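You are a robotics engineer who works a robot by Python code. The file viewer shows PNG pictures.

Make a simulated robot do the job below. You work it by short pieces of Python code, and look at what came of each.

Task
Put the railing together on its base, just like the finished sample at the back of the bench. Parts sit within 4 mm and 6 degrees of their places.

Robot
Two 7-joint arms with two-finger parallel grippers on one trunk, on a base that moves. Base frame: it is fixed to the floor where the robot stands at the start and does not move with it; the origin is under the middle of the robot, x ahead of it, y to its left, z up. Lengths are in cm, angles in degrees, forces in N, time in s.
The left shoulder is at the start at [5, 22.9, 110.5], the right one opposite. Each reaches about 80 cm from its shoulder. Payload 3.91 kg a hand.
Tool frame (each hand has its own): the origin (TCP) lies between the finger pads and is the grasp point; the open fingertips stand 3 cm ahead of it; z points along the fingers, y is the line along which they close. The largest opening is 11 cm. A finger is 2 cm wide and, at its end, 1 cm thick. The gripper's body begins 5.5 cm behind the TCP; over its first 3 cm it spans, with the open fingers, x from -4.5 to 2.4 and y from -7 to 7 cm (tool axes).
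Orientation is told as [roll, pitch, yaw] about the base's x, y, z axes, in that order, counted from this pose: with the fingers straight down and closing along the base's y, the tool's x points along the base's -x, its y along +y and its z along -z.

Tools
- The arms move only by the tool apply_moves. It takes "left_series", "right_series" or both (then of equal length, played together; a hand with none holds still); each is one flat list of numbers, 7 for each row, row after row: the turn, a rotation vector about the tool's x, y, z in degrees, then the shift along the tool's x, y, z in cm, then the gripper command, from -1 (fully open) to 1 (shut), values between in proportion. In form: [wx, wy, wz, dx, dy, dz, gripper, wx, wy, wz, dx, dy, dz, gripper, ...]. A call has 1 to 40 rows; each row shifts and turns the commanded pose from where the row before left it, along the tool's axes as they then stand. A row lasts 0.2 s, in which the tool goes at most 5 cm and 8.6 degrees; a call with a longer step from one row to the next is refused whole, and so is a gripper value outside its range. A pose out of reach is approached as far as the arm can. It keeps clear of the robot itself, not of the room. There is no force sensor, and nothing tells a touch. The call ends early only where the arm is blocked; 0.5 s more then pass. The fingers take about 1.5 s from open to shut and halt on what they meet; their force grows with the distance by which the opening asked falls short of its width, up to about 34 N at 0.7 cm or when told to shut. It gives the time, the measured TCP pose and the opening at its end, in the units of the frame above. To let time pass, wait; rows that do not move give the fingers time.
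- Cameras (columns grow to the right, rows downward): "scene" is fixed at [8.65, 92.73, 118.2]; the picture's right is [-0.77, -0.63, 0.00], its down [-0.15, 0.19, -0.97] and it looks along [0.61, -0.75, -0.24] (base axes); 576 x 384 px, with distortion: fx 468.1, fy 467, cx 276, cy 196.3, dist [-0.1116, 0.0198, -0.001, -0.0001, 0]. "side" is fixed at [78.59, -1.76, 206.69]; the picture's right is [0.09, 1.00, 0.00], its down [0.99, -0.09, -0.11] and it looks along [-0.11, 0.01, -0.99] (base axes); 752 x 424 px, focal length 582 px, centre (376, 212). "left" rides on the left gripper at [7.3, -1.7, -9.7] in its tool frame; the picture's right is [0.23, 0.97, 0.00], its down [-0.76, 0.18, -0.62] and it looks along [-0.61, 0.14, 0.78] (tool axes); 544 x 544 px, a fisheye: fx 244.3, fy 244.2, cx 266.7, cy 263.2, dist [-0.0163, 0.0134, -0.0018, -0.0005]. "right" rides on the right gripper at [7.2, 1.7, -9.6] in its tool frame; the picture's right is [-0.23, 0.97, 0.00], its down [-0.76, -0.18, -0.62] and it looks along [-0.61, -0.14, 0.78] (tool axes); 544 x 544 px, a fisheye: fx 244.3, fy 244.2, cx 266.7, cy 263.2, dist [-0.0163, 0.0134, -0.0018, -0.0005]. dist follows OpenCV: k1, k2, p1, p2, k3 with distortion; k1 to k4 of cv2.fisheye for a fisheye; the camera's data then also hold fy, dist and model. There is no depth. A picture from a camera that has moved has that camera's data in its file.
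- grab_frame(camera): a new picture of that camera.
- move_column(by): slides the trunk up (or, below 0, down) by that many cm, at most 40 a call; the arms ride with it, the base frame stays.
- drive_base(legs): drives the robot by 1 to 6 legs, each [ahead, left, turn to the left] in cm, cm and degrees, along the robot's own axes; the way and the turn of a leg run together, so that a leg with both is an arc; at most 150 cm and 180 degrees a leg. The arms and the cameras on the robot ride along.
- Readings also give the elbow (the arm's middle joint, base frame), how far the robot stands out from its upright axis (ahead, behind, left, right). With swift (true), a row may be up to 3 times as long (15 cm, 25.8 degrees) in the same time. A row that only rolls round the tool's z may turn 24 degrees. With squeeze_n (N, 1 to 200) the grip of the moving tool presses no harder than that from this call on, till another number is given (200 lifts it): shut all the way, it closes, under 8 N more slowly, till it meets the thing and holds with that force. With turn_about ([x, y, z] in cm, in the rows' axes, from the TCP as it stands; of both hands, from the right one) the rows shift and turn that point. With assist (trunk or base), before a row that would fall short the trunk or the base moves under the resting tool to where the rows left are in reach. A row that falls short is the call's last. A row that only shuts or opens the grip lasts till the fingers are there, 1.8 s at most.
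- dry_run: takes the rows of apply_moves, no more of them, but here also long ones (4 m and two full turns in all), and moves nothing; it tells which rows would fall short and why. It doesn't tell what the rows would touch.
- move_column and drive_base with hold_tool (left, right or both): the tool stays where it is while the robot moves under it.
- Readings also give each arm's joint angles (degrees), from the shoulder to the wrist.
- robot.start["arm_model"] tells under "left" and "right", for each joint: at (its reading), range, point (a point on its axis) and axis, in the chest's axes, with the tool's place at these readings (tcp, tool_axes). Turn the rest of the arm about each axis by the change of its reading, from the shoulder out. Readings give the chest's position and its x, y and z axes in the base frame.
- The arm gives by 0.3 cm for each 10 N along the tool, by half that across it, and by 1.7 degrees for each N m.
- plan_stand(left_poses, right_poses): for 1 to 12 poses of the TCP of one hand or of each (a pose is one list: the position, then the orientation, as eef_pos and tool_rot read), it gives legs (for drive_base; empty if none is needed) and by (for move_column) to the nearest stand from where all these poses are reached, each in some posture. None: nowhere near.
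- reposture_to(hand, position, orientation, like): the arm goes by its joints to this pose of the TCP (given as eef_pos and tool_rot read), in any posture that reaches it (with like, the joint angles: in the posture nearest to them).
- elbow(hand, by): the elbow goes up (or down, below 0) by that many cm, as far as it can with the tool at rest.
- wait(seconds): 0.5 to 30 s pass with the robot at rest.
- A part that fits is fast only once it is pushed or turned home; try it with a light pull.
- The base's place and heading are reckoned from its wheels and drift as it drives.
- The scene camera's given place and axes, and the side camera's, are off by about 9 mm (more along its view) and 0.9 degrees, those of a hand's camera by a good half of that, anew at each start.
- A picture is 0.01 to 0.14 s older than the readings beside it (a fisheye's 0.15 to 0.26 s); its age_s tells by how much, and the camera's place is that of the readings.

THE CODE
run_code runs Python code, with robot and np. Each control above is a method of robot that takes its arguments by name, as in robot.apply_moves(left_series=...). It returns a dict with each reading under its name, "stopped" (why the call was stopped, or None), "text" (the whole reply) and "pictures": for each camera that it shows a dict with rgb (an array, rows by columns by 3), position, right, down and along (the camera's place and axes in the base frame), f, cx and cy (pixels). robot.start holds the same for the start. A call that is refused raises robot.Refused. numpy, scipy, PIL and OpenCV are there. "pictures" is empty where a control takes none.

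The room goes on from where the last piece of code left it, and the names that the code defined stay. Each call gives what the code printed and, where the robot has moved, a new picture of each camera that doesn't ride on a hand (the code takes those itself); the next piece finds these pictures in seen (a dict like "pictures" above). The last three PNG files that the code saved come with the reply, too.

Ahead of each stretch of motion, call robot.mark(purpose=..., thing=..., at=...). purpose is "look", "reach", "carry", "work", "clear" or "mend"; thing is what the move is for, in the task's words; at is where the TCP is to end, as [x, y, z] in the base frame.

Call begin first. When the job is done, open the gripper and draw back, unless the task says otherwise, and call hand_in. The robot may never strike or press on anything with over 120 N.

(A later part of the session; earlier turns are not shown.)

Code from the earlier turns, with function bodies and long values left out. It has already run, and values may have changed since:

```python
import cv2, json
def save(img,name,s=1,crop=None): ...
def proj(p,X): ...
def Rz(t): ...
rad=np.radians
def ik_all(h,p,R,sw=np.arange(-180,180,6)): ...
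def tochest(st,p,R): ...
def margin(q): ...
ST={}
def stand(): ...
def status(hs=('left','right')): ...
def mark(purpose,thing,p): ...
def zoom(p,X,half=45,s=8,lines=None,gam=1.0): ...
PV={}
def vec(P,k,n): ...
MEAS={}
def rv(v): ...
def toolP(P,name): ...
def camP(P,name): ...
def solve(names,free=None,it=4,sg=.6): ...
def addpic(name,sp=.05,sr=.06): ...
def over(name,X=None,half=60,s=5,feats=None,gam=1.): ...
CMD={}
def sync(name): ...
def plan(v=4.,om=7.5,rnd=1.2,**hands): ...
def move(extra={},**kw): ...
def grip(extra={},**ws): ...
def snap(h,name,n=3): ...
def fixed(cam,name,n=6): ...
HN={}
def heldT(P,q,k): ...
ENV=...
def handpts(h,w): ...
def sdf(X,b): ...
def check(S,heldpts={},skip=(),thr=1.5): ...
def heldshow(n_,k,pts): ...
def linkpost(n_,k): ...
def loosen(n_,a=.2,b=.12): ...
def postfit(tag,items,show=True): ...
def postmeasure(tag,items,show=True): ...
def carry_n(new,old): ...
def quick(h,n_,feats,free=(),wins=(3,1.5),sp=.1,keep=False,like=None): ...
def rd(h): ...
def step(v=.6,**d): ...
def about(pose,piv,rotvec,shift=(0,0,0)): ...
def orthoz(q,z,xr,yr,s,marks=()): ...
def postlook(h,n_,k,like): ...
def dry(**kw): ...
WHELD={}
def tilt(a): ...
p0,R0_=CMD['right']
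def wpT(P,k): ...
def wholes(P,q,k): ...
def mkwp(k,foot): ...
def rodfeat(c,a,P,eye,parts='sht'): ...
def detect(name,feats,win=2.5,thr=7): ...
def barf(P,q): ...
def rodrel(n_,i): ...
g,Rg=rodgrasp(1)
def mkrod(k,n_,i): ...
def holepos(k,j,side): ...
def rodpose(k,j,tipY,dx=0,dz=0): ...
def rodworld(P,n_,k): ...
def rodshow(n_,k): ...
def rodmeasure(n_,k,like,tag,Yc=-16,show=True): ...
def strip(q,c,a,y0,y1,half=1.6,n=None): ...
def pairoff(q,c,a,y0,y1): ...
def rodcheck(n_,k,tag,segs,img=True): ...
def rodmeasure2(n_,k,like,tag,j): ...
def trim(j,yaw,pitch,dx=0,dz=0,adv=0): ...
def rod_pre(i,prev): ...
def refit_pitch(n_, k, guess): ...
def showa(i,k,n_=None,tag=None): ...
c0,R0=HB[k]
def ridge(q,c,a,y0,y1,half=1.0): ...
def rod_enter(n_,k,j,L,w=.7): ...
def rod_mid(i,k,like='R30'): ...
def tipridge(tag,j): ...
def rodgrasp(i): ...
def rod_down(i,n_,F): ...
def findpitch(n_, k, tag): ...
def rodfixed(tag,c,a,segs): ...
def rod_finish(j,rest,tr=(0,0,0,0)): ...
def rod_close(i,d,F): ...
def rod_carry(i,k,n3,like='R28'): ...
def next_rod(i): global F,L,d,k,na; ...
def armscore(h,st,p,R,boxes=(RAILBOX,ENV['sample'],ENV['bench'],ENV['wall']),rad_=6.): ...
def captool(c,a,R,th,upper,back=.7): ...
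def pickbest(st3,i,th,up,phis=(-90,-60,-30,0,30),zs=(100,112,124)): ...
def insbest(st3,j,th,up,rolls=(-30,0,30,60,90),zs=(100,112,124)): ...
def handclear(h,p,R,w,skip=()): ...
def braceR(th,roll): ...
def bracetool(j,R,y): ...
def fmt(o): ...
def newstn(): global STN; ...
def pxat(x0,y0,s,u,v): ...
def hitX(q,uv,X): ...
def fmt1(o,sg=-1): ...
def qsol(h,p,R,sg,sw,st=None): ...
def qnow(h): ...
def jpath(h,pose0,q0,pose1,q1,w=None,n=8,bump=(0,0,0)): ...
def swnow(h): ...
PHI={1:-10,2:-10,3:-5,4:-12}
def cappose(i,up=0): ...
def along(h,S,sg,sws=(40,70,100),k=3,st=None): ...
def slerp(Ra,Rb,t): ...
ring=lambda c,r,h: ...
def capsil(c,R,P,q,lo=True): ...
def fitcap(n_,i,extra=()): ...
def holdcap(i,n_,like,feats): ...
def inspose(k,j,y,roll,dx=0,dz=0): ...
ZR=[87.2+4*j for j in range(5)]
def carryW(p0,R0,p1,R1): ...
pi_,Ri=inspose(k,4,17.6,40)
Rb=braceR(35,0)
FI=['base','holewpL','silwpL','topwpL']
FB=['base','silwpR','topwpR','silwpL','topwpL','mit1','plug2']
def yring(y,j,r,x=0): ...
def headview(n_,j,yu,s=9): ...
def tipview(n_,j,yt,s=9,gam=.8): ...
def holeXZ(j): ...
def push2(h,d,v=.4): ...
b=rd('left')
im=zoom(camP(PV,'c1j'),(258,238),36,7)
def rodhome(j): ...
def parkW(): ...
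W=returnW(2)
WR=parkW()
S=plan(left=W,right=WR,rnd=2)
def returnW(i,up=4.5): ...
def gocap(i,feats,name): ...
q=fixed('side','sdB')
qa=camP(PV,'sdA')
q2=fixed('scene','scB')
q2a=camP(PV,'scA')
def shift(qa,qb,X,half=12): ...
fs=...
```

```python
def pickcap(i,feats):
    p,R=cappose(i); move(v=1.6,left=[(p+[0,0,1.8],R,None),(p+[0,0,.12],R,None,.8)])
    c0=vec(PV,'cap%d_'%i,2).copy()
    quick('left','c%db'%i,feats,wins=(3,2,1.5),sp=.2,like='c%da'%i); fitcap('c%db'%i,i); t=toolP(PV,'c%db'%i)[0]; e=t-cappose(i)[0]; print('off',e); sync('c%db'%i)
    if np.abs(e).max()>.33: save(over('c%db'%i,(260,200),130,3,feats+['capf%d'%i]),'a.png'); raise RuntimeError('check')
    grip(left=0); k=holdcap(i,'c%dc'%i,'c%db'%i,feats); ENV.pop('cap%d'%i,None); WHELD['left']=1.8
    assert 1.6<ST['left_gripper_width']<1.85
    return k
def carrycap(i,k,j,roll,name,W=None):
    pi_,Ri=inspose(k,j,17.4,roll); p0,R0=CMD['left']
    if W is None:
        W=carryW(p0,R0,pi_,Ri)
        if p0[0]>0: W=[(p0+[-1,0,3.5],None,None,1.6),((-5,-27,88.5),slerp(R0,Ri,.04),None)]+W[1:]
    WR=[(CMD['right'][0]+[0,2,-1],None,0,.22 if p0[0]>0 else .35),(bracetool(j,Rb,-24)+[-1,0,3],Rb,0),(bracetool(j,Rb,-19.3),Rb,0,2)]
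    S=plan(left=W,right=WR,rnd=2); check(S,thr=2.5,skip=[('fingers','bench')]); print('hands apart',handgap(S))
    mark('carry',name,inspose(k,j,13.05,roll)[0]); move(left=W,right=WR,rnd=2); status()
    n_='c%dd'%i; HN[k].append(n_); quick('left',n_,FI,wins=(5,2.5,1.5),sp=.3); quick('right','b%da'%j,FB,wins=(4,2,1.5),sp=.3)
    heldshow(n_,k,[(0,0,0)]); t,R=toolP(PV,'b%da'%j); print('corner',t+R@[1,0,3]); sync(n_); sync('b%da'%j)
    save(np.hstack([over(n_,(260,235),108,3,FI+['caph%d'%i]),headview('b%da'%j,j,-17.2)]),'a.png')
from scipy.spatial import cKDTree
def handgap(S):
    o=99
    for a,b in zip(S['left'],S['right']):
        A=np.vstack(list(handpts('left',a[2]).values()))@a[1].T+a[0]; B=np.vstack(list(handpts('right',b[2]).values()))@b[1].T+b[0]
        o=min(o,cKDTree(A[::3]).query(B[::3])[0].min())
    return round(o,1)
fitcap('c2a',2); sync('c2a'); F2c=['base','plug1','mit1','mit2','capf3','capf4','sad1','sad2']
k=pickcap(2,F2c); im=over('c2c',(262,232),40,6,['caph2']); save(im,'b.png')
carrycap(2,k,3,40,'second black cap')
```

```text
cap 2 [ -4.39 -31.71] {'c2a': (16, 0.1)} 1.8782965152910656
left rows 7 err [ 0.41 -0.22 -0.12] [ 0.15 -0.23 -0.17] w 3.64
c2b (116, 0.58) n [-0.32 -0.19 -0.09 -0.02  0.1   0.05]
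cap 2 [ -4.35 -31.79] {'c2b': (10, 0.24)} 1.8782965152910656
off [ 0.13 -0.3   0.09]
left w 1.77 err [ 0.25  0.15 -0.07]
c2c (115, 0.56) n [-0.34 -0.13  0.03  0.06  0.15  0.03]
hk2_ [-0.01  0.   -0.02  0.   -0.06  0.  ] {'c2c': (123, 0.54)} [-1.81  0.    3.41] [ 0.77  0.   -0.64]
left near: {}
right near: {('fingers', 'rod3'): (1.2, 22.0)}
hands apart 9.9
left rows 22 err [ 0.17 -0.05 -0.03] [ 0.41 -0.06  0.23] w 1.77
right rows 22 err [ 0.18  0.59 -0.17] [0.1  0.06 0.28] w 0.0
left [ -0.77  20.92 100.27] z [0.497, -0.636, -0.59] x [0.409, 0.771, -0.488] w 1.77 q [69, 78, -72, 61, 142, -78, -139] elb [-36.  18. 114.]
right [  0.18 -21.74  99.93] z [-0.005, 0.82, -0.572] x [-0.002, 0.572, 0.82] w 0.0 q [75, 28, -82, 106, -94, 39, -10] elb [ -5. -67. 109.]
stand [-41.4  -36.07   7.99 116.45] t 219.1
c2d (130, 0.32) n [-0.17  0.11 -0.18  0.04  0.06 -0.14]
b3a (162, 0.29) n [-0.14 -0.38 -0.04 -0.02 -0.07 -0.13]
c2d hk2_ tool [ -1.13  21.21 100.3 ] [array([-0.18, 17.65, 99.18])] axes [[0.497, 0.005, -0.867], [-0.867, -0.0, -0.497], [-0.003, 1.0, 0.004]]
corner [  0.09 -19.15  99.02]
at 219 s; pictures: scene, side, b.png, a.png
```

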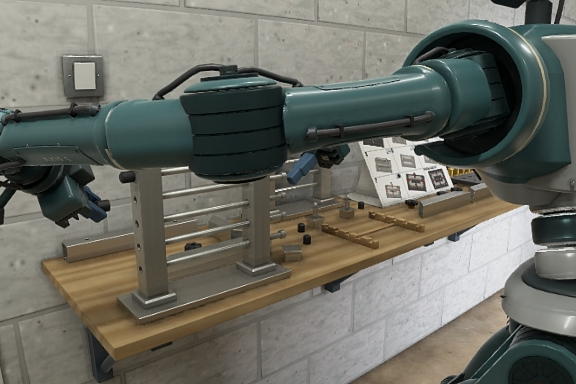

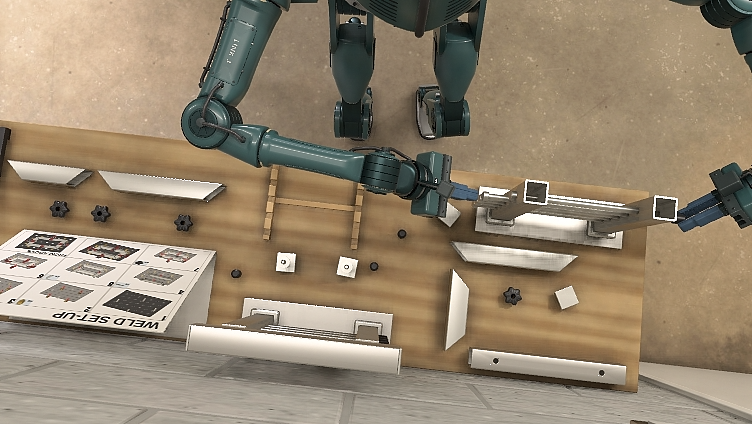

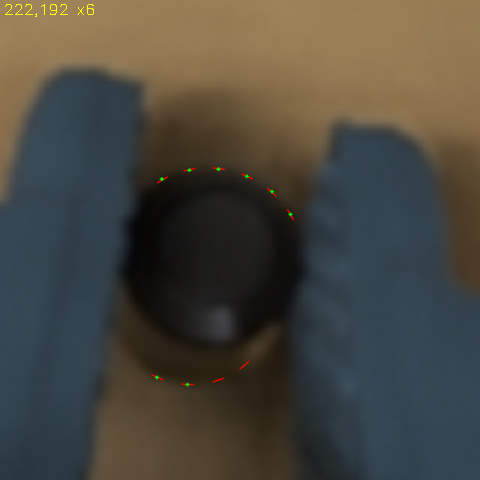

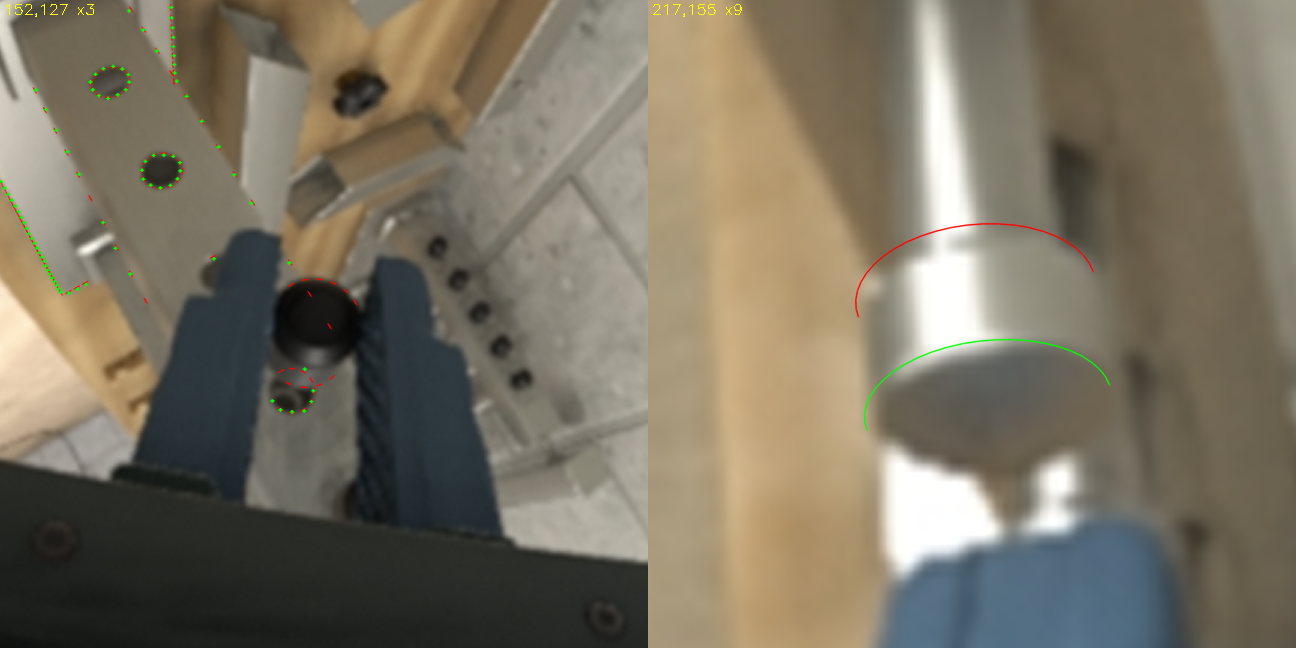

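```python
def capaim(k,j,y,roll): hx=holeXZ(j); return (*inspose(k,j,y,roll,hx[0],hx[2]-ZR[j]-.03),None)
def both(pr,pl,v):
    b={h:rd(h) for h in CMD}; c={h:CMD[h][0] for h in CMD}; move(v=v,right=pr,left=pl); L={h:(CMD[h][0]-c[h])-(rd(h)-b[h]) for h in CMD}; print('lags',L); return L
def look2(i,k,j,a,b,pa,pb):
    n_='c%d%s'%(i,a); HN[k].append(n_); quick('left',n_,FI,wins=(3,2,1.5),sp=.2,like='c%d%s'%(i,pa)); c,_=heldT(PV,camP(PV,n_),k); sync(n_)
    m='b%d%s'%(j,b); quick('right',m,FB,wins=(3,2,1.5),sp=.2,like='b%d%s'%(j,pb)); t,R=toolP(PV,m); cy=t+R@[1,0,3]; sync(m); print('cap',c,'corner',cy); return c,cy
def rodcap(i,k,j,roll,name):
    mark('work',name,bracetool(j,Rb,-14.36))
    L=both([(bracetool(j,Rb,-18.5),Rb,0),(bracetool(j,Rb,-15.65),Rb,0)],[capaim(k,j,15.5,roll)],.9)
    c,cy=look2(i,k,j,'e','b','d','a'); im=headview('b%db'%j,j,cy[1]+1.33,6)
    if L['right'][1]>.3 and cy[1]<-15.85: save(im,'a.png'); raise RuntimeError('rod lags')
    L=both([(bracetool(j,Rb,-14.36),Rb,0)],[capaim(k,j,15.0,roll),capaim(k,j,14.0,roll)],.5)
    c,cy=look2(i,k,j,'f','c','e','b')
    save(np.hstack([im,headview('b%dc'%j,j,-13.1,6),over('c%df'%i,(258,238),36,6,['caph%d'%i])]),'a.png')
    return c,cy
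c,cy=rodcap(2,k,3,40,'fourth rod and second cap')
```

```text
right rows 7 err [0.01 0.3  0.12] [ 0.1   0.06 -0.12] w 0.0
left rows 7 err [ 0.26 -0.37 -0.  ] [-0.06 -0.1  -0.02] w 1.77
lags {'left': array([ 0.1 ,  0.08, -0.03]), 'right': array([ 0.06,  0.14, -0.11])}
c2e (133, 0.22) n [-0.28  0.01  0.05  0.04  0.1  -0.06]
b3b (155, 0.21) n [-0.21 -0.52  0.01 -0.08 -0.06 -0.04]
cap [ 0.02 15.4  99.19] corner [ -0.16 -15.73  99.35]
right rows 6 err [ 0.35  0.42 -0.13] [-0.    0.06  0.48] w 0.0
left rows 6 err [ 0.22 -0.1   0.08] [ 0.15 -0.12  0.03] w 1.77
lags {'left': array([ 0.05, -0.16, -0.07]), 'right': array([-0.17, -0.04,  0.1 ])}
c2f (135, 0.24) n [-0.3   0.17 -0.12  0.06  0.1   0.07]
b3c (153, 0.25) n [-0.14 -0.58  0.02 -0.06 -0.06 -0.31]
cap [ 0.02 14.02 99.25] corner [  0.2  -14.5   99.23]
at 222 s; pictures: scene, side, a.png
```

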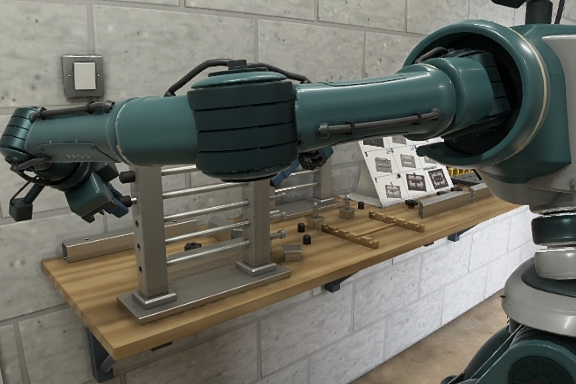

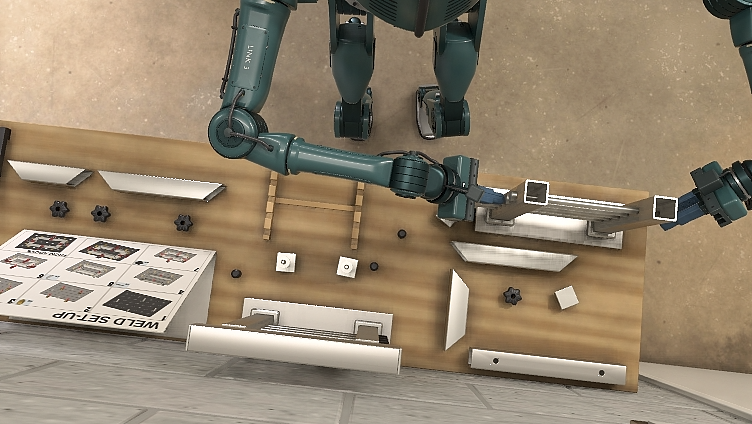

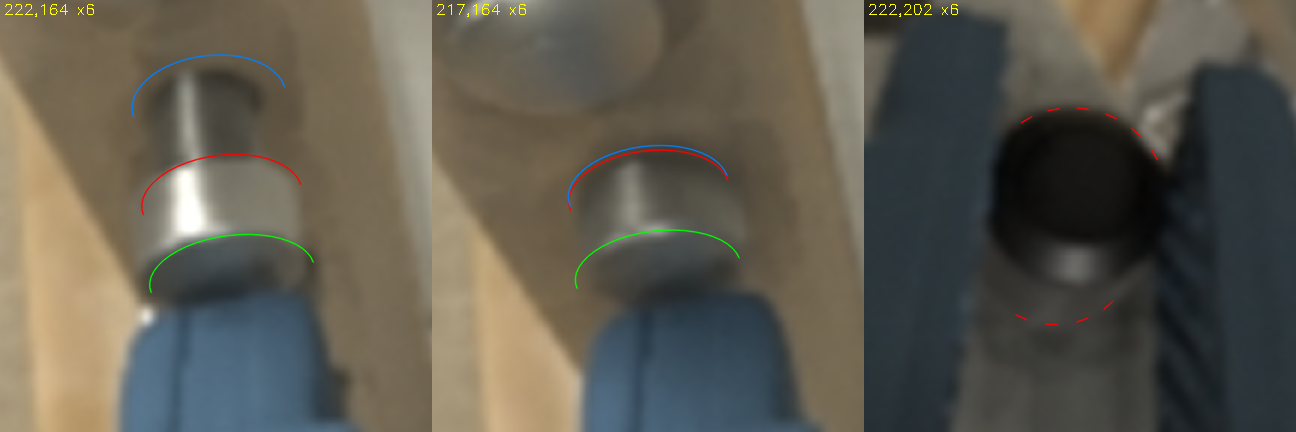

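```python
def capclose(i,k,j,roll,name,c,cy):
    L=both([(CMD['right'][0]+[0,np.clip(-14.38-cy[1],0,.3),0],None,0)],[(CMD['left'][0]+[0,12.82-c[1],0],None,None)],.35)
    c1,cy=look2(i,k,j,'g','d','f','c'); im=[over('c%dg'%i,(258,238),36,6,['caph%d'%i]),headview('b%dd'%j,j,-13.1,6)]
    if c1[1]>13.25: save(np.hstack(im),'a.png'); raise RuntimeError('cap not home')
    push2('left',(0,.45,0),.3); n_='c%dh'%i; HN[k].append(n_); quick('left',n_,FI,wins=(3,1.5),sp=.2,like='c%dg'%i); c2,_=heldT(PV,camP(PV,n_),k); print('after pull',c2)
    if c2[1]>c1[1]+.13: save(np.hstack(im),'a.png'); sync(n_); raise RuntimeError('cap came along')
    b=rd('left'); mark('clear',name,CMD['left'][0]+[-1,3,1]); grip(left=2.9); print('spring',rd('left')-b)
    n_='c%di'%i; quick('left',n_,FI,wins=(3,1.5),sp=.2,like='c%dh'%i); sync(n_); rodhome(j); WHELD['left']=0
    save(np.hstack(im+[zoom(camP(PV,n_),(258,238),36,6)]),'b.png')
capclose(2,k,3,40,'second black cap',c,cy)
F3c=['plug1','mit1','mit2','capf4','sad1','sad2','base']
gocap(3,F3c,'third black cap')
```

```text
right rows 6 err [ 0.15  0.44 -0.15] [-0.26  0.08  0.33] w 0.0
left rows 6 err [0.31 0.21 0.13] [ 0.01 -0.07  0.39] w 1.77
lags {'left': array([-0.09, -0.32, -0.12]), 'right': array([ 0.  ,  0.12, -0.01])}
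c2g (133, 0.21) n [-0.24 -0.03 -0.15  0.05  0.09  0.04]
b3d (149, 0.27) n [-0.06 -0.47  0.08 -0.02 -0.05 -0.19]
cap [ 0.04 13.11 99.27] corner [  0.17 -14.41  99.17]
left rows 3 err [ 0.37 -0.43 -0.06] [-0.24 -0.06 -0.27] w 1.77
lag [-0.05  0.36  0.17] other moved [0. 0. 0.]
c2h (133, 0.24) n [-0.3   0.08  0.04  0.09  0.12  0.09]
after pull [ 0.03 13.13 99.25]
left w 2.84 err [ 0.17 -0.36 -0.11]
spring [-0.2   0.07 -0.05]
c2i (131, 0.22) n [-0.15 -0.06  0.04  0.1   0.06  0.09]
left near: {('fingers', 'poL'): (1.0, 0.5), ('fingers', 'rod3'): (0.1, 0.5), ('fingers', 'rod4'): (0.5, 0.5)}
right near: {('fingers', 'poR'): (1.4, 0.5), ('fingers', 'rod2'): (1.4, 0.5), ('fingers', 'rod3'): (0.4, 0.5)}
left rows 22 err [0.26 0.04 0.22] [ 0.05 -0.2  -0.13] w 3.62
right rows 22 err [-0.01  0.73 -0.24] [ 0.1  -0.01  0.21] w 0.0
left [  4.76 -31.27  87.83] z [0.765, -0.068, -0.64] x [0.637, -0.058, 0.768] w 3.62 q [56, 20, -87, 110, 8, -80, -102] elb [-17.  -0. 100.]
right [ -3.01 -32.27 112.26] z [-0.006, 0.818, -0.575] x [-0.003, 0.575, 0.818] w 0.0 q [84, 48, -70, 122, -76, 51, -10] elb [ -9. -76. 115.]
stand [-41.4  -36.07   7.99 116.56] t 230.7
c3a (118, 0.45) n [-0.44 -0.07  0.04  0.01  0.02  0.1 ]
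cap 3 [  7.5  -31.54] {'c3a': (16, 0.1)} 1.8782965152910656
at 231 s; pictures: scene, side, b.png, a.png
```

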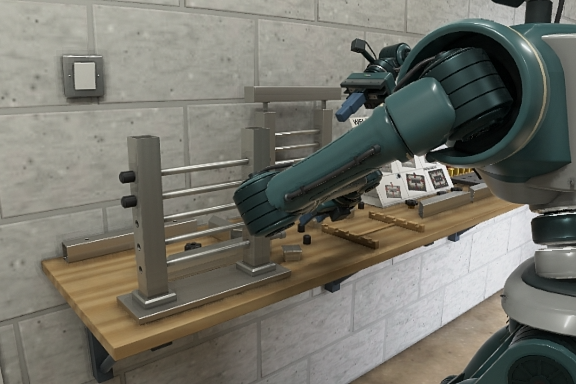

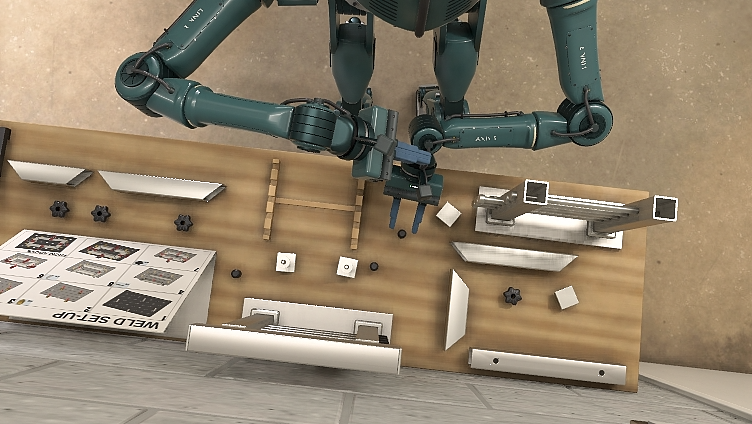

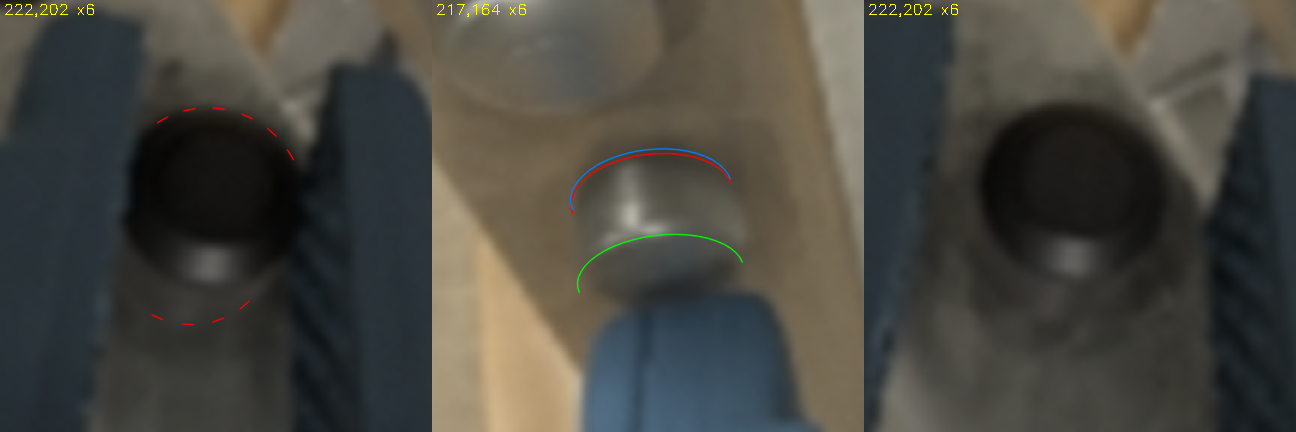

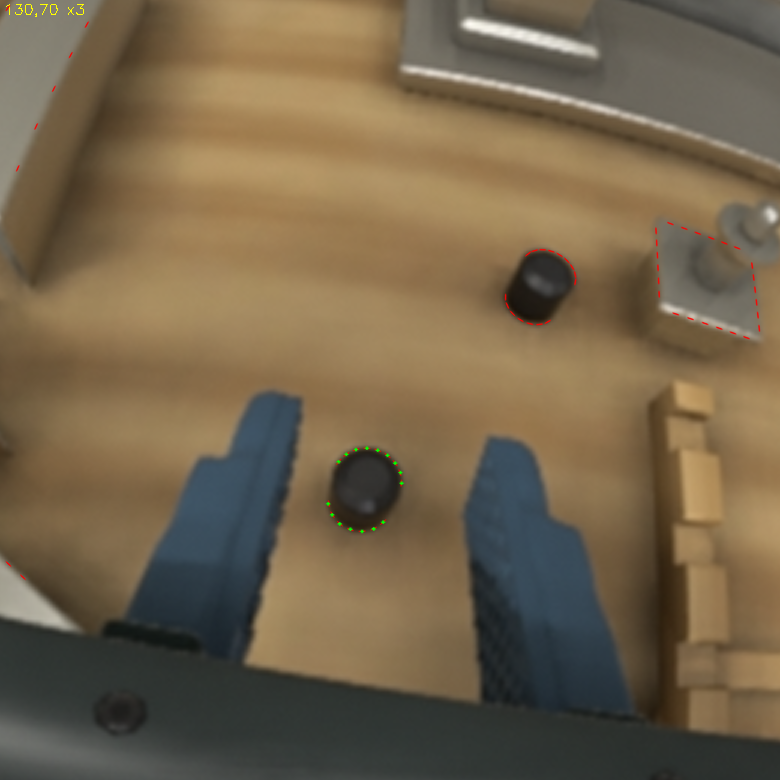

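```python
k=pickcap(3,F3c); im=over('c3c',(262,232),40,5,['caph3']); save(im,'b.png')
carrycap(3,k,2,40,'third black cap')
```

```text
left rows 7 err [ 0.4  -0.06 -0.14] [-0.03 -0.3  -0.11] w 3.62
c3b (83, 0.42) n [-0.25 -0.16 -0.04  0.12  0.03  0.01]
cap 3 [  7.49 -31.55] {'c3b': (13, 0.15)} 1.8782965152910656
off [ 0.14 -0.17 -0.01]
left w 1.76 err [ 0.28  0.15 -0.  ]
c3c (83, 0.43) n [-0.36 -0.17  0.05  0.15  0.02  0.03]
hk3_ [ 0.01 -0.    0.   -0.   -0.03 -0.  ] {'c3c': (90, 0.37)} [-1.69 -0.    3.38] [ 0.77  0.01 -0.64]
left near: {('body', 'plug1'): (1.1, 0.5)}
right near: {('fingers', 'rod2'): (1.2, 23.0)}
hands apart 6.6
left rows 23 err [-0.01  0.11  0.13] [ 0.11 -0.22  0.22] w 1.74
right rows 23 err [-0.06  0.77 -0.05] [ 0.6  -0.17  0.05] w 0.0
left [-0.99 20.98 96.47] z [0.5, -0.64, -0.584] x [0.409, 0.768, -0.492] w 1.74 q [62, 77, -71, 59, 145, -75, -144] elb [-36.  18. 113.]
right [ -0.06 -21.56  96.05] z [0.001, 0.825, -0.565] x [-0.003, 0.565, 0.825] w 0.0 q [70, 28, -84, 104, -99, 36, -11] elb [ -5. -67. 107.]
stand [-41.4  -36.07   7.99 116.45] t 239.1
c3d (114, 0.26) n [-0.38  0.11 -0.08  0.01  0.02  0.05]
b2a (164, 0.32) n [-0.16 -0.52 -0.18  0.   -0.1  -0.01]
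c3d hk3_ tool [-1.32 21.01 96.33] [array([-0.32, 17.55, 95.2 ])] axes [[0.574, 0.003, -0.819], [-0.819, -0.004, -0.574], [-0.005, 1.0, 0.001]]
corner [ -0.15 -18.92  95.02]
at 239 s; pictures: scene, side, b.png, a.png
```

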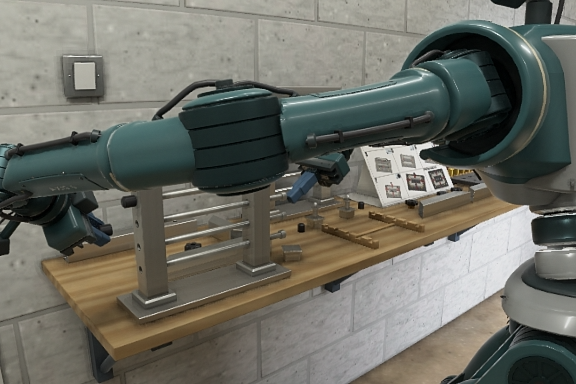

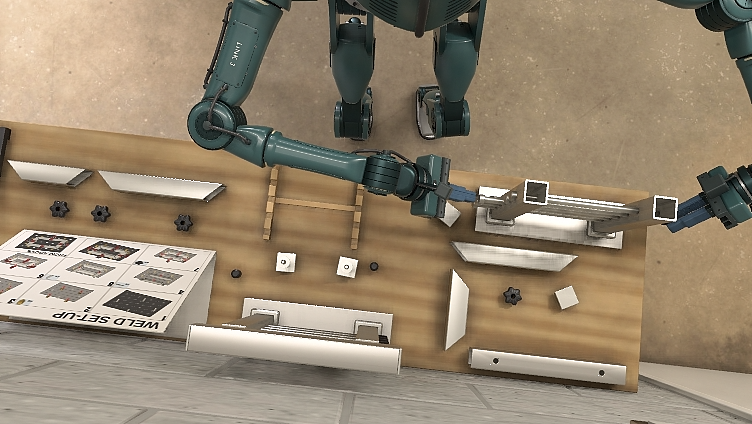

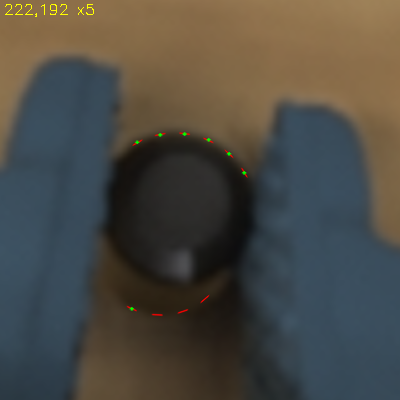

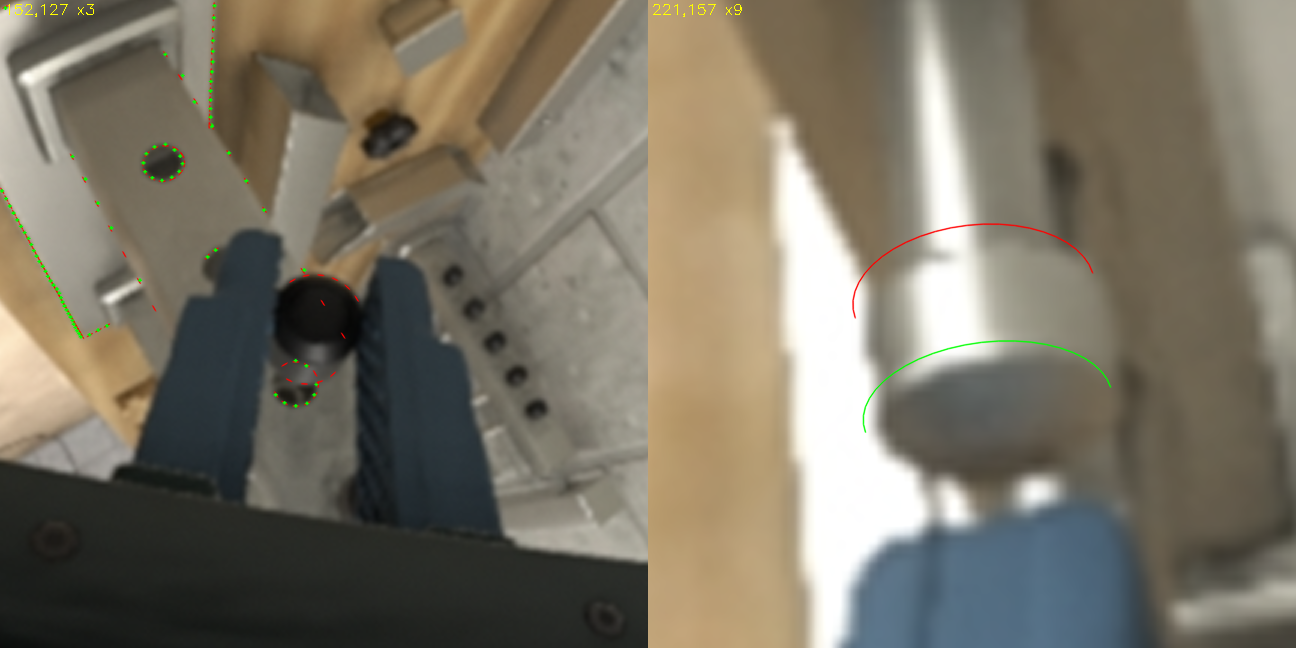

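```python
c,cy=rodcap(3,k,2,40,'middle rod and third cap')
assert abs(c[1]-14)<.2 and cy[1]>-14.65
capclose(3,k,2,40,'third black cap',c,cy)
def armclear(h,p,R,sg,sw,st=None,keys=('poL','poR','rod0','rod1','rod2','rod3','rod4','sample')):
    st=st or stand(); o=ik_all(h,*tochest(st,p,R),np.array([sw])); o=o[o[:,6]*sg>0]
    if not len(o): return None
    o=o[np.argmax(margin(o[:,1:8]))]; Rr=Rz(rad(st[2])); C=np.array([st[0],st[1],st[3]]); E=Rr@o[8:]+C; Wr=p-19*R[:,2]; Sh=Rr@[5,22.9*(1 if h=='left' else -1),0]+C
    t=np.linspace(0,1,25)[:,None]; X=np.vstack([Sh+(E-Sh)*t,E+(Wr-E)*t]); return E.round(0),min((round(float(sdf(X,ENV[k_]).min()),1),k_) for k_ in keys),np.round(o[1:8]).astype(int)
for ph in (-12,0):
    PHI[4]=ph
    for sw in (45,60,75): print(ph,sw,armclear('left',*cappose(4),-1,sw),armclear('left',*cappose(4,4.5),-1,sw)[:2])
```

```text
right rows 7 err [0.36 0.29 0.07] [0.1  0.11 0.06] w 0.0
left rows 7 err [ 0.43 -0.12  0.03] [ 0.1  -0.22 -0.28] w 1.74
lags {'left': array([-0.1 ,  0.08,  0.11]), 'right': array([-0.28,  0.11,  0.09])}
c3e (111, 0.22) n [-0.24  0.08 -0.14  0.03  0.01  0.1 ]
b2b (145, 0.24) n [-0.18 -0.47 -0.09  0.03 -0.13 -0.08]
cap [ 0.1  15.55 95.13] corner [  0.14 -15.72  95.27]
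right rows 6 err [ 0.17  0.33 -0.02] [-0.5   0.12  0.06] w 0.0
left rows 6 err [ 0.33 -0.22  0.11] [-0.05  0.55 -0.22] w 1.74
lags {'left': array([ 0.01,  0.04, -0.02]), 'right': array([0.06, 0.03, 0.03])}
c3f (114, 0.29) n [-0.3   0.02 -0.11  0.04  0.09  0.11]
b2c (135, 0.23) n [-0.11 -0.47 -0.09  0.01 -0.05 -0.03]
cap [-0.06 13.98 95.18] corner [  0.03 -14.41  95.15]
right rows 6 err [ 0.05  0.36 -0.14] [-0.03 -0.02 -0.08] w 0.0
left rows 6 err [0.41 0.02 0.05] [ 0.04 -0.12  0.11] w 1.74
lags {'left': array([-0.01, -0.22,  0.06]), 'right': array([0.08, 0.02, 0.15])}
c3g (115, 0.27) n [-0.24  0.14 -0.12  0.07  0.1   0.12]
b2d (136, 0.23) n [-0.12 -0.49 -0.04  0.   -0.05 -0.03]
cap [-0.03 13.06 95.17] corner [  0.02 -14.43  95.15]
left rows 3 err [ 0.37 -0.54  0.12] [-0.28 -0.12 -0.4 ] w 1.74
lag [ 0.01  0.33 -0.06] other moved [ 0.02 -0.06  0.25]
c3h (112, 0.27) n [-0.35 -0.05 -0.14  0.1   0.12  0.13]
after pull [ 0.05 13.07 95.17]
left w 2.94 err [ 0.38 -0.4   0.14]
spring [0.01 0.15 0.02]
c3i (111, 0.26) n [-0.23  0.06 -0.02  0.12  0.07  0.11]
-12 45 (array([-19.,  -9.,  94.]), (9.3, 'rod1'), array([  42,    4,  -67,   81,    2,  -61, -128])) (array([-18.,  -8.,  95.]), (10.6, 'rod1'))
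-12 60 (array([-16.,  -7.,  97.]), (8.5, 'rod1'), array([  51,    7,  -79,   81,    8,  -60, -116])) (array([-15.,  -6.,  99.]), (8.8, 'poR'))
-12 75 (array([-13.,  -7., 101.]), (7.4, 'poR'), array([  61,    8,  -92,   81,   13,  -58, -105])) (array([-13.,  -5., 103.]), (7.1, 'poR'))
0 45 (array([-18., -12.,  94.]), (10.8, 'rod1'), array([  43,    0,  -69,   77,   -4,  -70, -115])) (array([-17., -11.,  95.]), (11.8, 'rod1'))
0 60 (array([-15., -10.,  98.]), (9.9, 'rod1'), array([  52,    2,  -81,   77,    4,  -70, -105])) (array([-14.,  -9.,  99.]), (9.7, 'poR'))
0 75 (array([-13., -10., 102.]), (8.4, 'poR'), array([ 61,   2, -94,  77,  12, -68, -95])) (array([-12.,  -8., 103.]), (7.9, 'poR'))
at 245 s; pictures: scene, side, a.png, b.png
```

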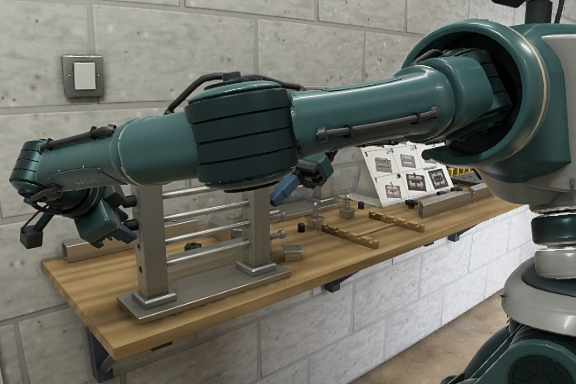

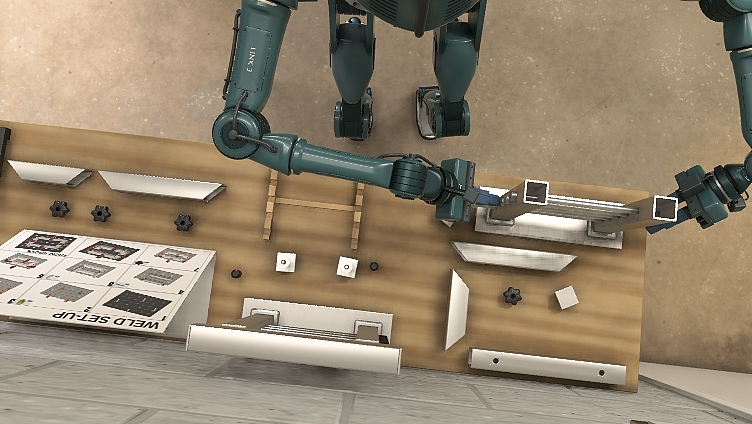

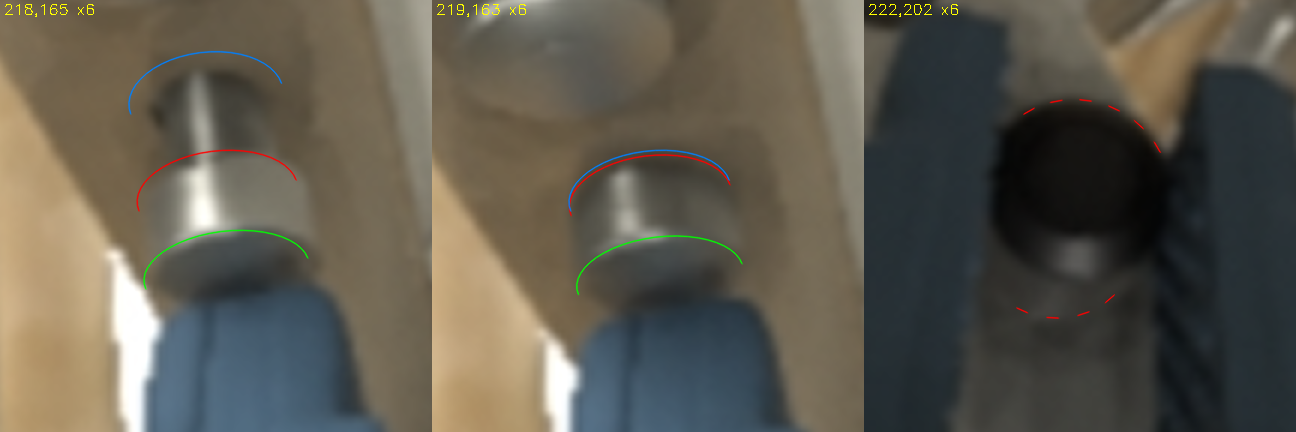

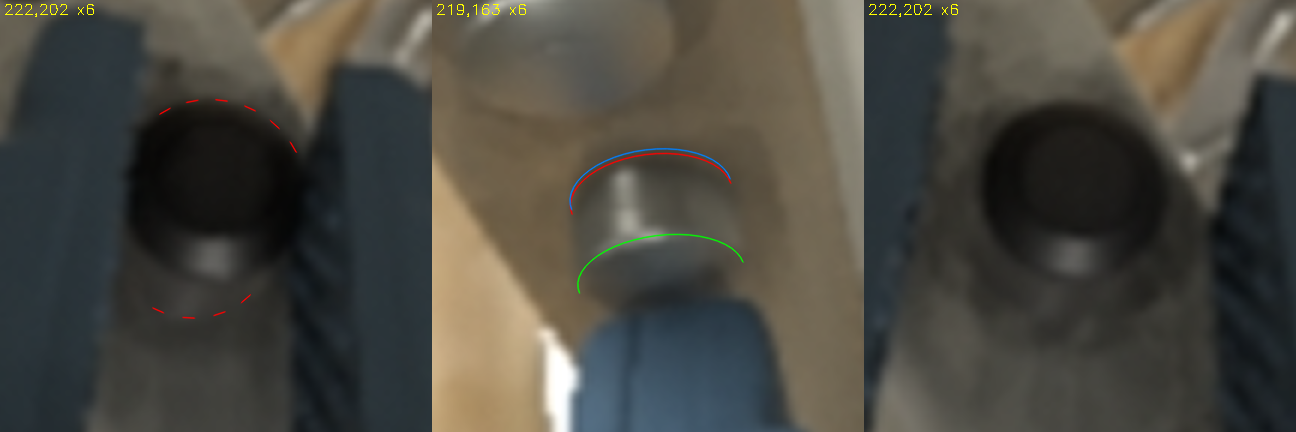

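```python
PHI[4]=-8
def returnW(i,up=4.5):
    p0,R0=CMD['left']; p1,R1=cappose(i,up); W=[(p0+[0,2,0]-2*R0[:,2],None,None,1.8),((-8.5,20,p0[2]*.8+92*.2),slerp(R0,R1,.07),None),((-12,3,91.5),slerp(R0,R1,.38),None),((-9.3,-13,87),slerp(R0,R1,.7),None)]
    if p1[0]>0: W.append(((-4,-31,88.5),slerp(R0,R1,.97),None))
    return W+[(p1,R1,None)]
S=plan(left=returnW(4),right=parkW(),rnd=2); print(handgap(S),[armclear('left',p,R,-1,70)[1] for p,R,_ in S['left'][-9::2]])
F4c=['mit1','mit2','sad1','sad2','capf5']
gocap(4,F4c,'fourth black cap')
```

```text
2.2 [(18.5, 'poR'), (15.8, 'poR'), (12.1, 'poR'), (8.8, 'poR'), (7.9, 'poR')]
left near: {('fingers', 'poL'): (1.0, 0.5), ('fingers', 'rod2'): (0.1, 1.0), ('fingers', 'rod3'): (0.5, 0.5), ('body', 'rod4'): (2.0, 0.5), ('fingers', 'sad1'): (0.9, 25.0)}
right near: {('fingers', 'poR'): (1.4, 0.5), ('fingers', 'rod1'): (1.4, 0.5), ('fingers', 'rod2'): (0.4, 0.5)}
left rows 25 err [ 0.18 -0.1   0.35] [-0.47 -0.14  0.06] w 2.94
right rows 25 err [0.25 0.54 0.12] [0.06 0.08 0.15] w 0.0
left [ 12.39 -36.38  87.96] z [0.76, -0.111, -0.64] x [0.635, -0.082, 0.768] w 2.94 q [59, 8, -83, 88, 13, -69, -109] elb [-14.  -7. 101.]
right [ -2.75 -32.46 112.62] z [-0.002, 0.815, -0.579] x [0.0, 0.579, 0.815] w 0.0 q [84, 48, -69, 122, -77, 52, -9] elb [ -8. -76. 115.]
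stand [-41.39 -36.06   7.99 116.78] t 250.8
c4a (60, 0.51) n [-0.37  0.06  0.07  0.04  0.03  0.03]
cap 4 [ 15.39 -36.62] {'c4a': (16, 0.12)} 1.8782965152910656
at 251 s; pictures: scene, side, a.png
```

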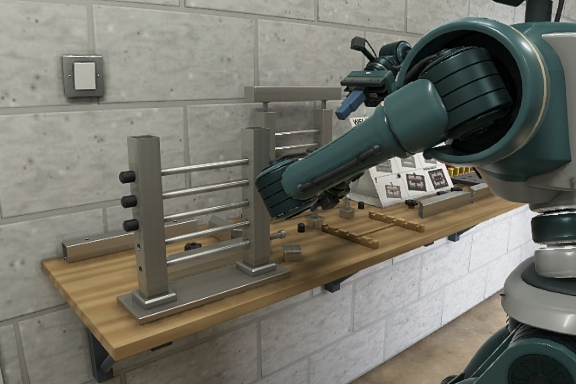

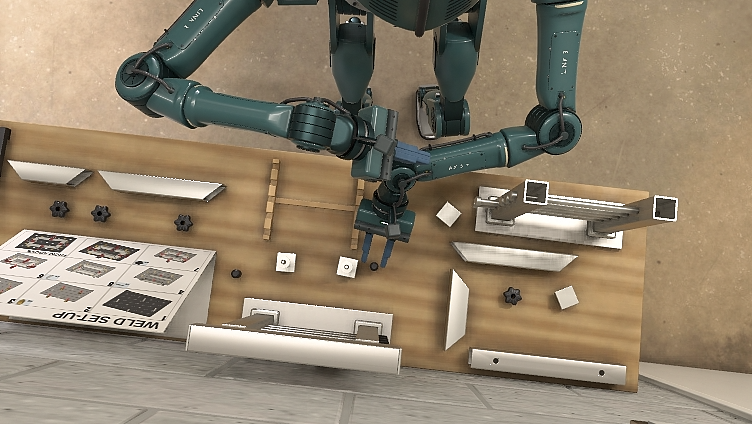

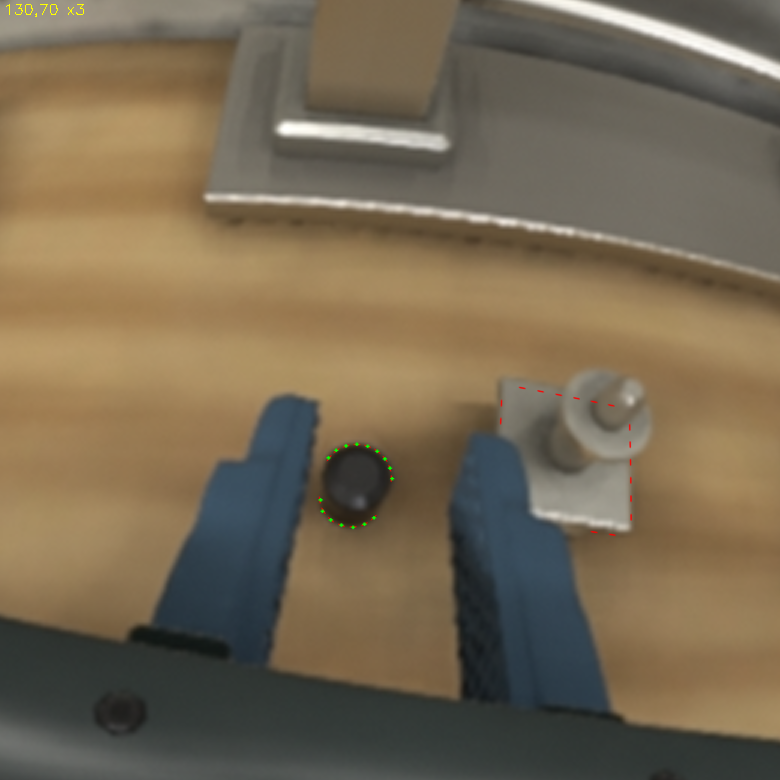

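```python
k=pickcap(4,F4c); im=over('c4c',(262,232),40,5,['caph4']); save(im,'b.png')
pi_,Ri=inspose(k,1,17.4,40); p0,R0=CMD['left']
W=[(p0+[-1.2,0,3.4],None,None,1.6),((-4,-31,87.5),slerp(R0,Ri,.03),None)]+carryW(p0,R0,pi_,Ri)[1:]
WR=[(CMD['right'][0]+[0,2,-1],None,0,.22),(bracetool(1,Rb,-24)+[-1,0,3],Rb,0),(bracetool(1,Rb,-19.3),Rb,0,2)]
S=plan(left=W,right=WR,rnd=2); g=handgap(S); print(g); along('left',S['left'][-6:],-1,(70,100),k=3)
if g>3.5: carrycap(4,k,1,40,'fourth black cap',W)
```

```text
left rows 7 err [ 0.36 -0.07 -0.15] [ 0.23 -0.23 -0.1 ] w 2.94
c4b (50, 0.32) n [-0.28 -0.09  0.11  0.05  0.04  0.05]
cap 4 [ 15.18 -36.64] {'c4b': (12, 0.1)} 1.8782965152910656
off [ 0.34 -0.05  0.21]
Traceback (most recent call last):
  File "code124", line 2, in <module>
    k=pickcap(4,F4c); im=over('c4c',(262,232),40,5,['caph4']); save(im,'b.png')
  File "code118", line 6, in pickcap
    if np.abs(e).max()>.33: save(over('c%db'%i,(260,200),130,3,feats+['capf%d'%i]),'a.png'); raise RuntimeError('check')
                                                                                             ^^^^^^^^^^^^^^^^^^^^^^^^^^^
RuntimeError: check
at 252 s; pictures: scene, side, a.png
```

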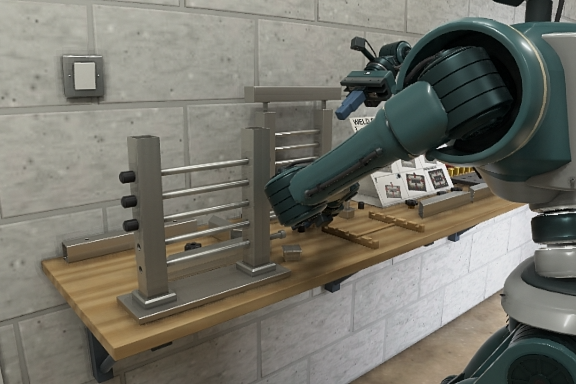

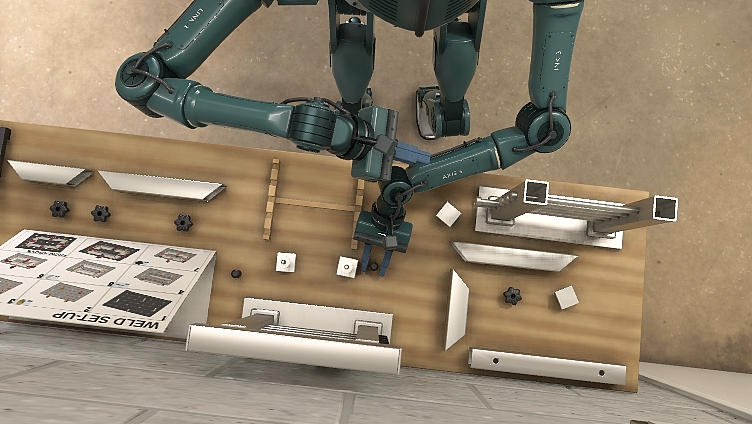

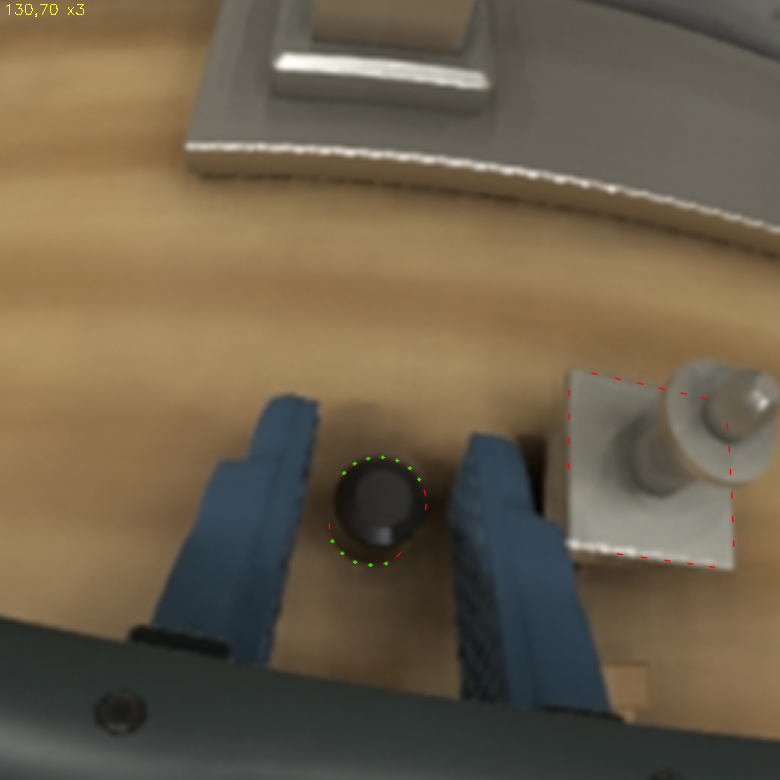

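```python
p,R=cappose(4); move(v=.4,left=[(p,R,None)]); grip(left=0); k=holdcap(4,'c4c','c4b',F4c); ENV.pop('cap4',None); WHELD['left']=1.8
im=over('c4c',(262,232),40,5,['caph4']); save(im,'b.png'); assert 1.6<ST['left_gripper_width']<1.85
pi_,Ri=inspose(k,1,17.4,40); p0,R0=CMD['left']
W=[(p0+[-1.2,0,3.4],None,None,1.6),((-4,-31,87.5),slerp(R0,Ri,.03),None)]+carryW(p0,R0,pi_,Ri)[1:]
WR=[(CMD['right'][0]+[0,2,-1],None,0,.22),(bracetool(1,Rb,-24)+[-1,0,3],Rb,0),(bracetool(1,Rb,-19.3),Rb,0,2)]
S=plan(left=W,right=WR,rnd=2); g=handgap(S); print(g); along('left',S['left'][-6:],-1,(70,100),k=3)
if g>3.5: carrycap(4,k,1,40,'fourth black cap',W)
```

```text
left rows 3 err [ 0.2   0.09 -0.12] [-0.35 -0.15 -0.19] w 2.94
left w 1.75 err [ 0.25  0.16 -0.09]
c4c (57, 0.5) n [-0.27 -0.14  0.06  0.06  0.05  0.05]
hk4_ [ 0.   -0.    0.   -0.   -0.01 -0.  ] {'c4c': (64, 0.36)} [-1.42 -0.    3.45] [ 0.77  0.   -0.64]
6.0
[-8 16 92]  | [ -18   64   23   89  112  -75 -141] | [ -54   83   37   89  138  -58 -154]
[-3 21 93]  | [  19   67  -10   62  119  -82 -141] | [  51   79  -68   62  147  -71 -152]
[-1 21 93]  | [  29   65  -20   57  120  -82 -140] | [  60   75  -76   57  149  -72 -151]
left near: {('fingers', 'sad1'): (1.3, 0.5), ('fingers', 'bar1'): (2.3, 0.5), ('body', 'bar1'): (1.5, 0.5)}
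right near: {('fingers', 'rod1'): (1.2, 26.0)}
hands apart 6.0
left rows 26 err [ 0.48 -0.03 -0.  ] [ 0.06  0.24 -0.09] w 1.75
right rows 26 err [ 0.1   0.68 -0.04] [0.   0.17 0.24] w 0.0
left [-0.65 20.67 92.53] z [0.493, -0.639, -0.59] x [0.407, 0.769, -0.492] w 1.75 q [61, 74, -76, 56, 148, -73, -150] elb [-35.  18. 112.]
right [  0.1  -21.65  92.06] z [-0.005, 0.819, -0.574] x [0.0, 0.574, 0.819] w 0.0 q [65, 27, -85, 101, -99, 34, -16] elb [ -6. -67. 105.]
stand [-41.4  -36.07   7.99 116.55] t 260.4
c4d (93, 0.22) n [-0.26 -0.04 -0.14 -0.01  0.02  0.02]
b1a (159, 0.29) n [-0.1  -0.33 -0.07 -0.02 -0.1  -0.01]
c4d hk4_ tool [-0.9  20.75 92.5 ] [array([ 0.23, 17.45, 91.16])] axes [[0.529, 0.002, -0.848], [-0.848, 0.002, -0.529], [0.0, 1.0, 0.003]]
corner [ -0.01 -18.93  91.06]
at 260 s; pictures: scene, side, b.png, a.png
```

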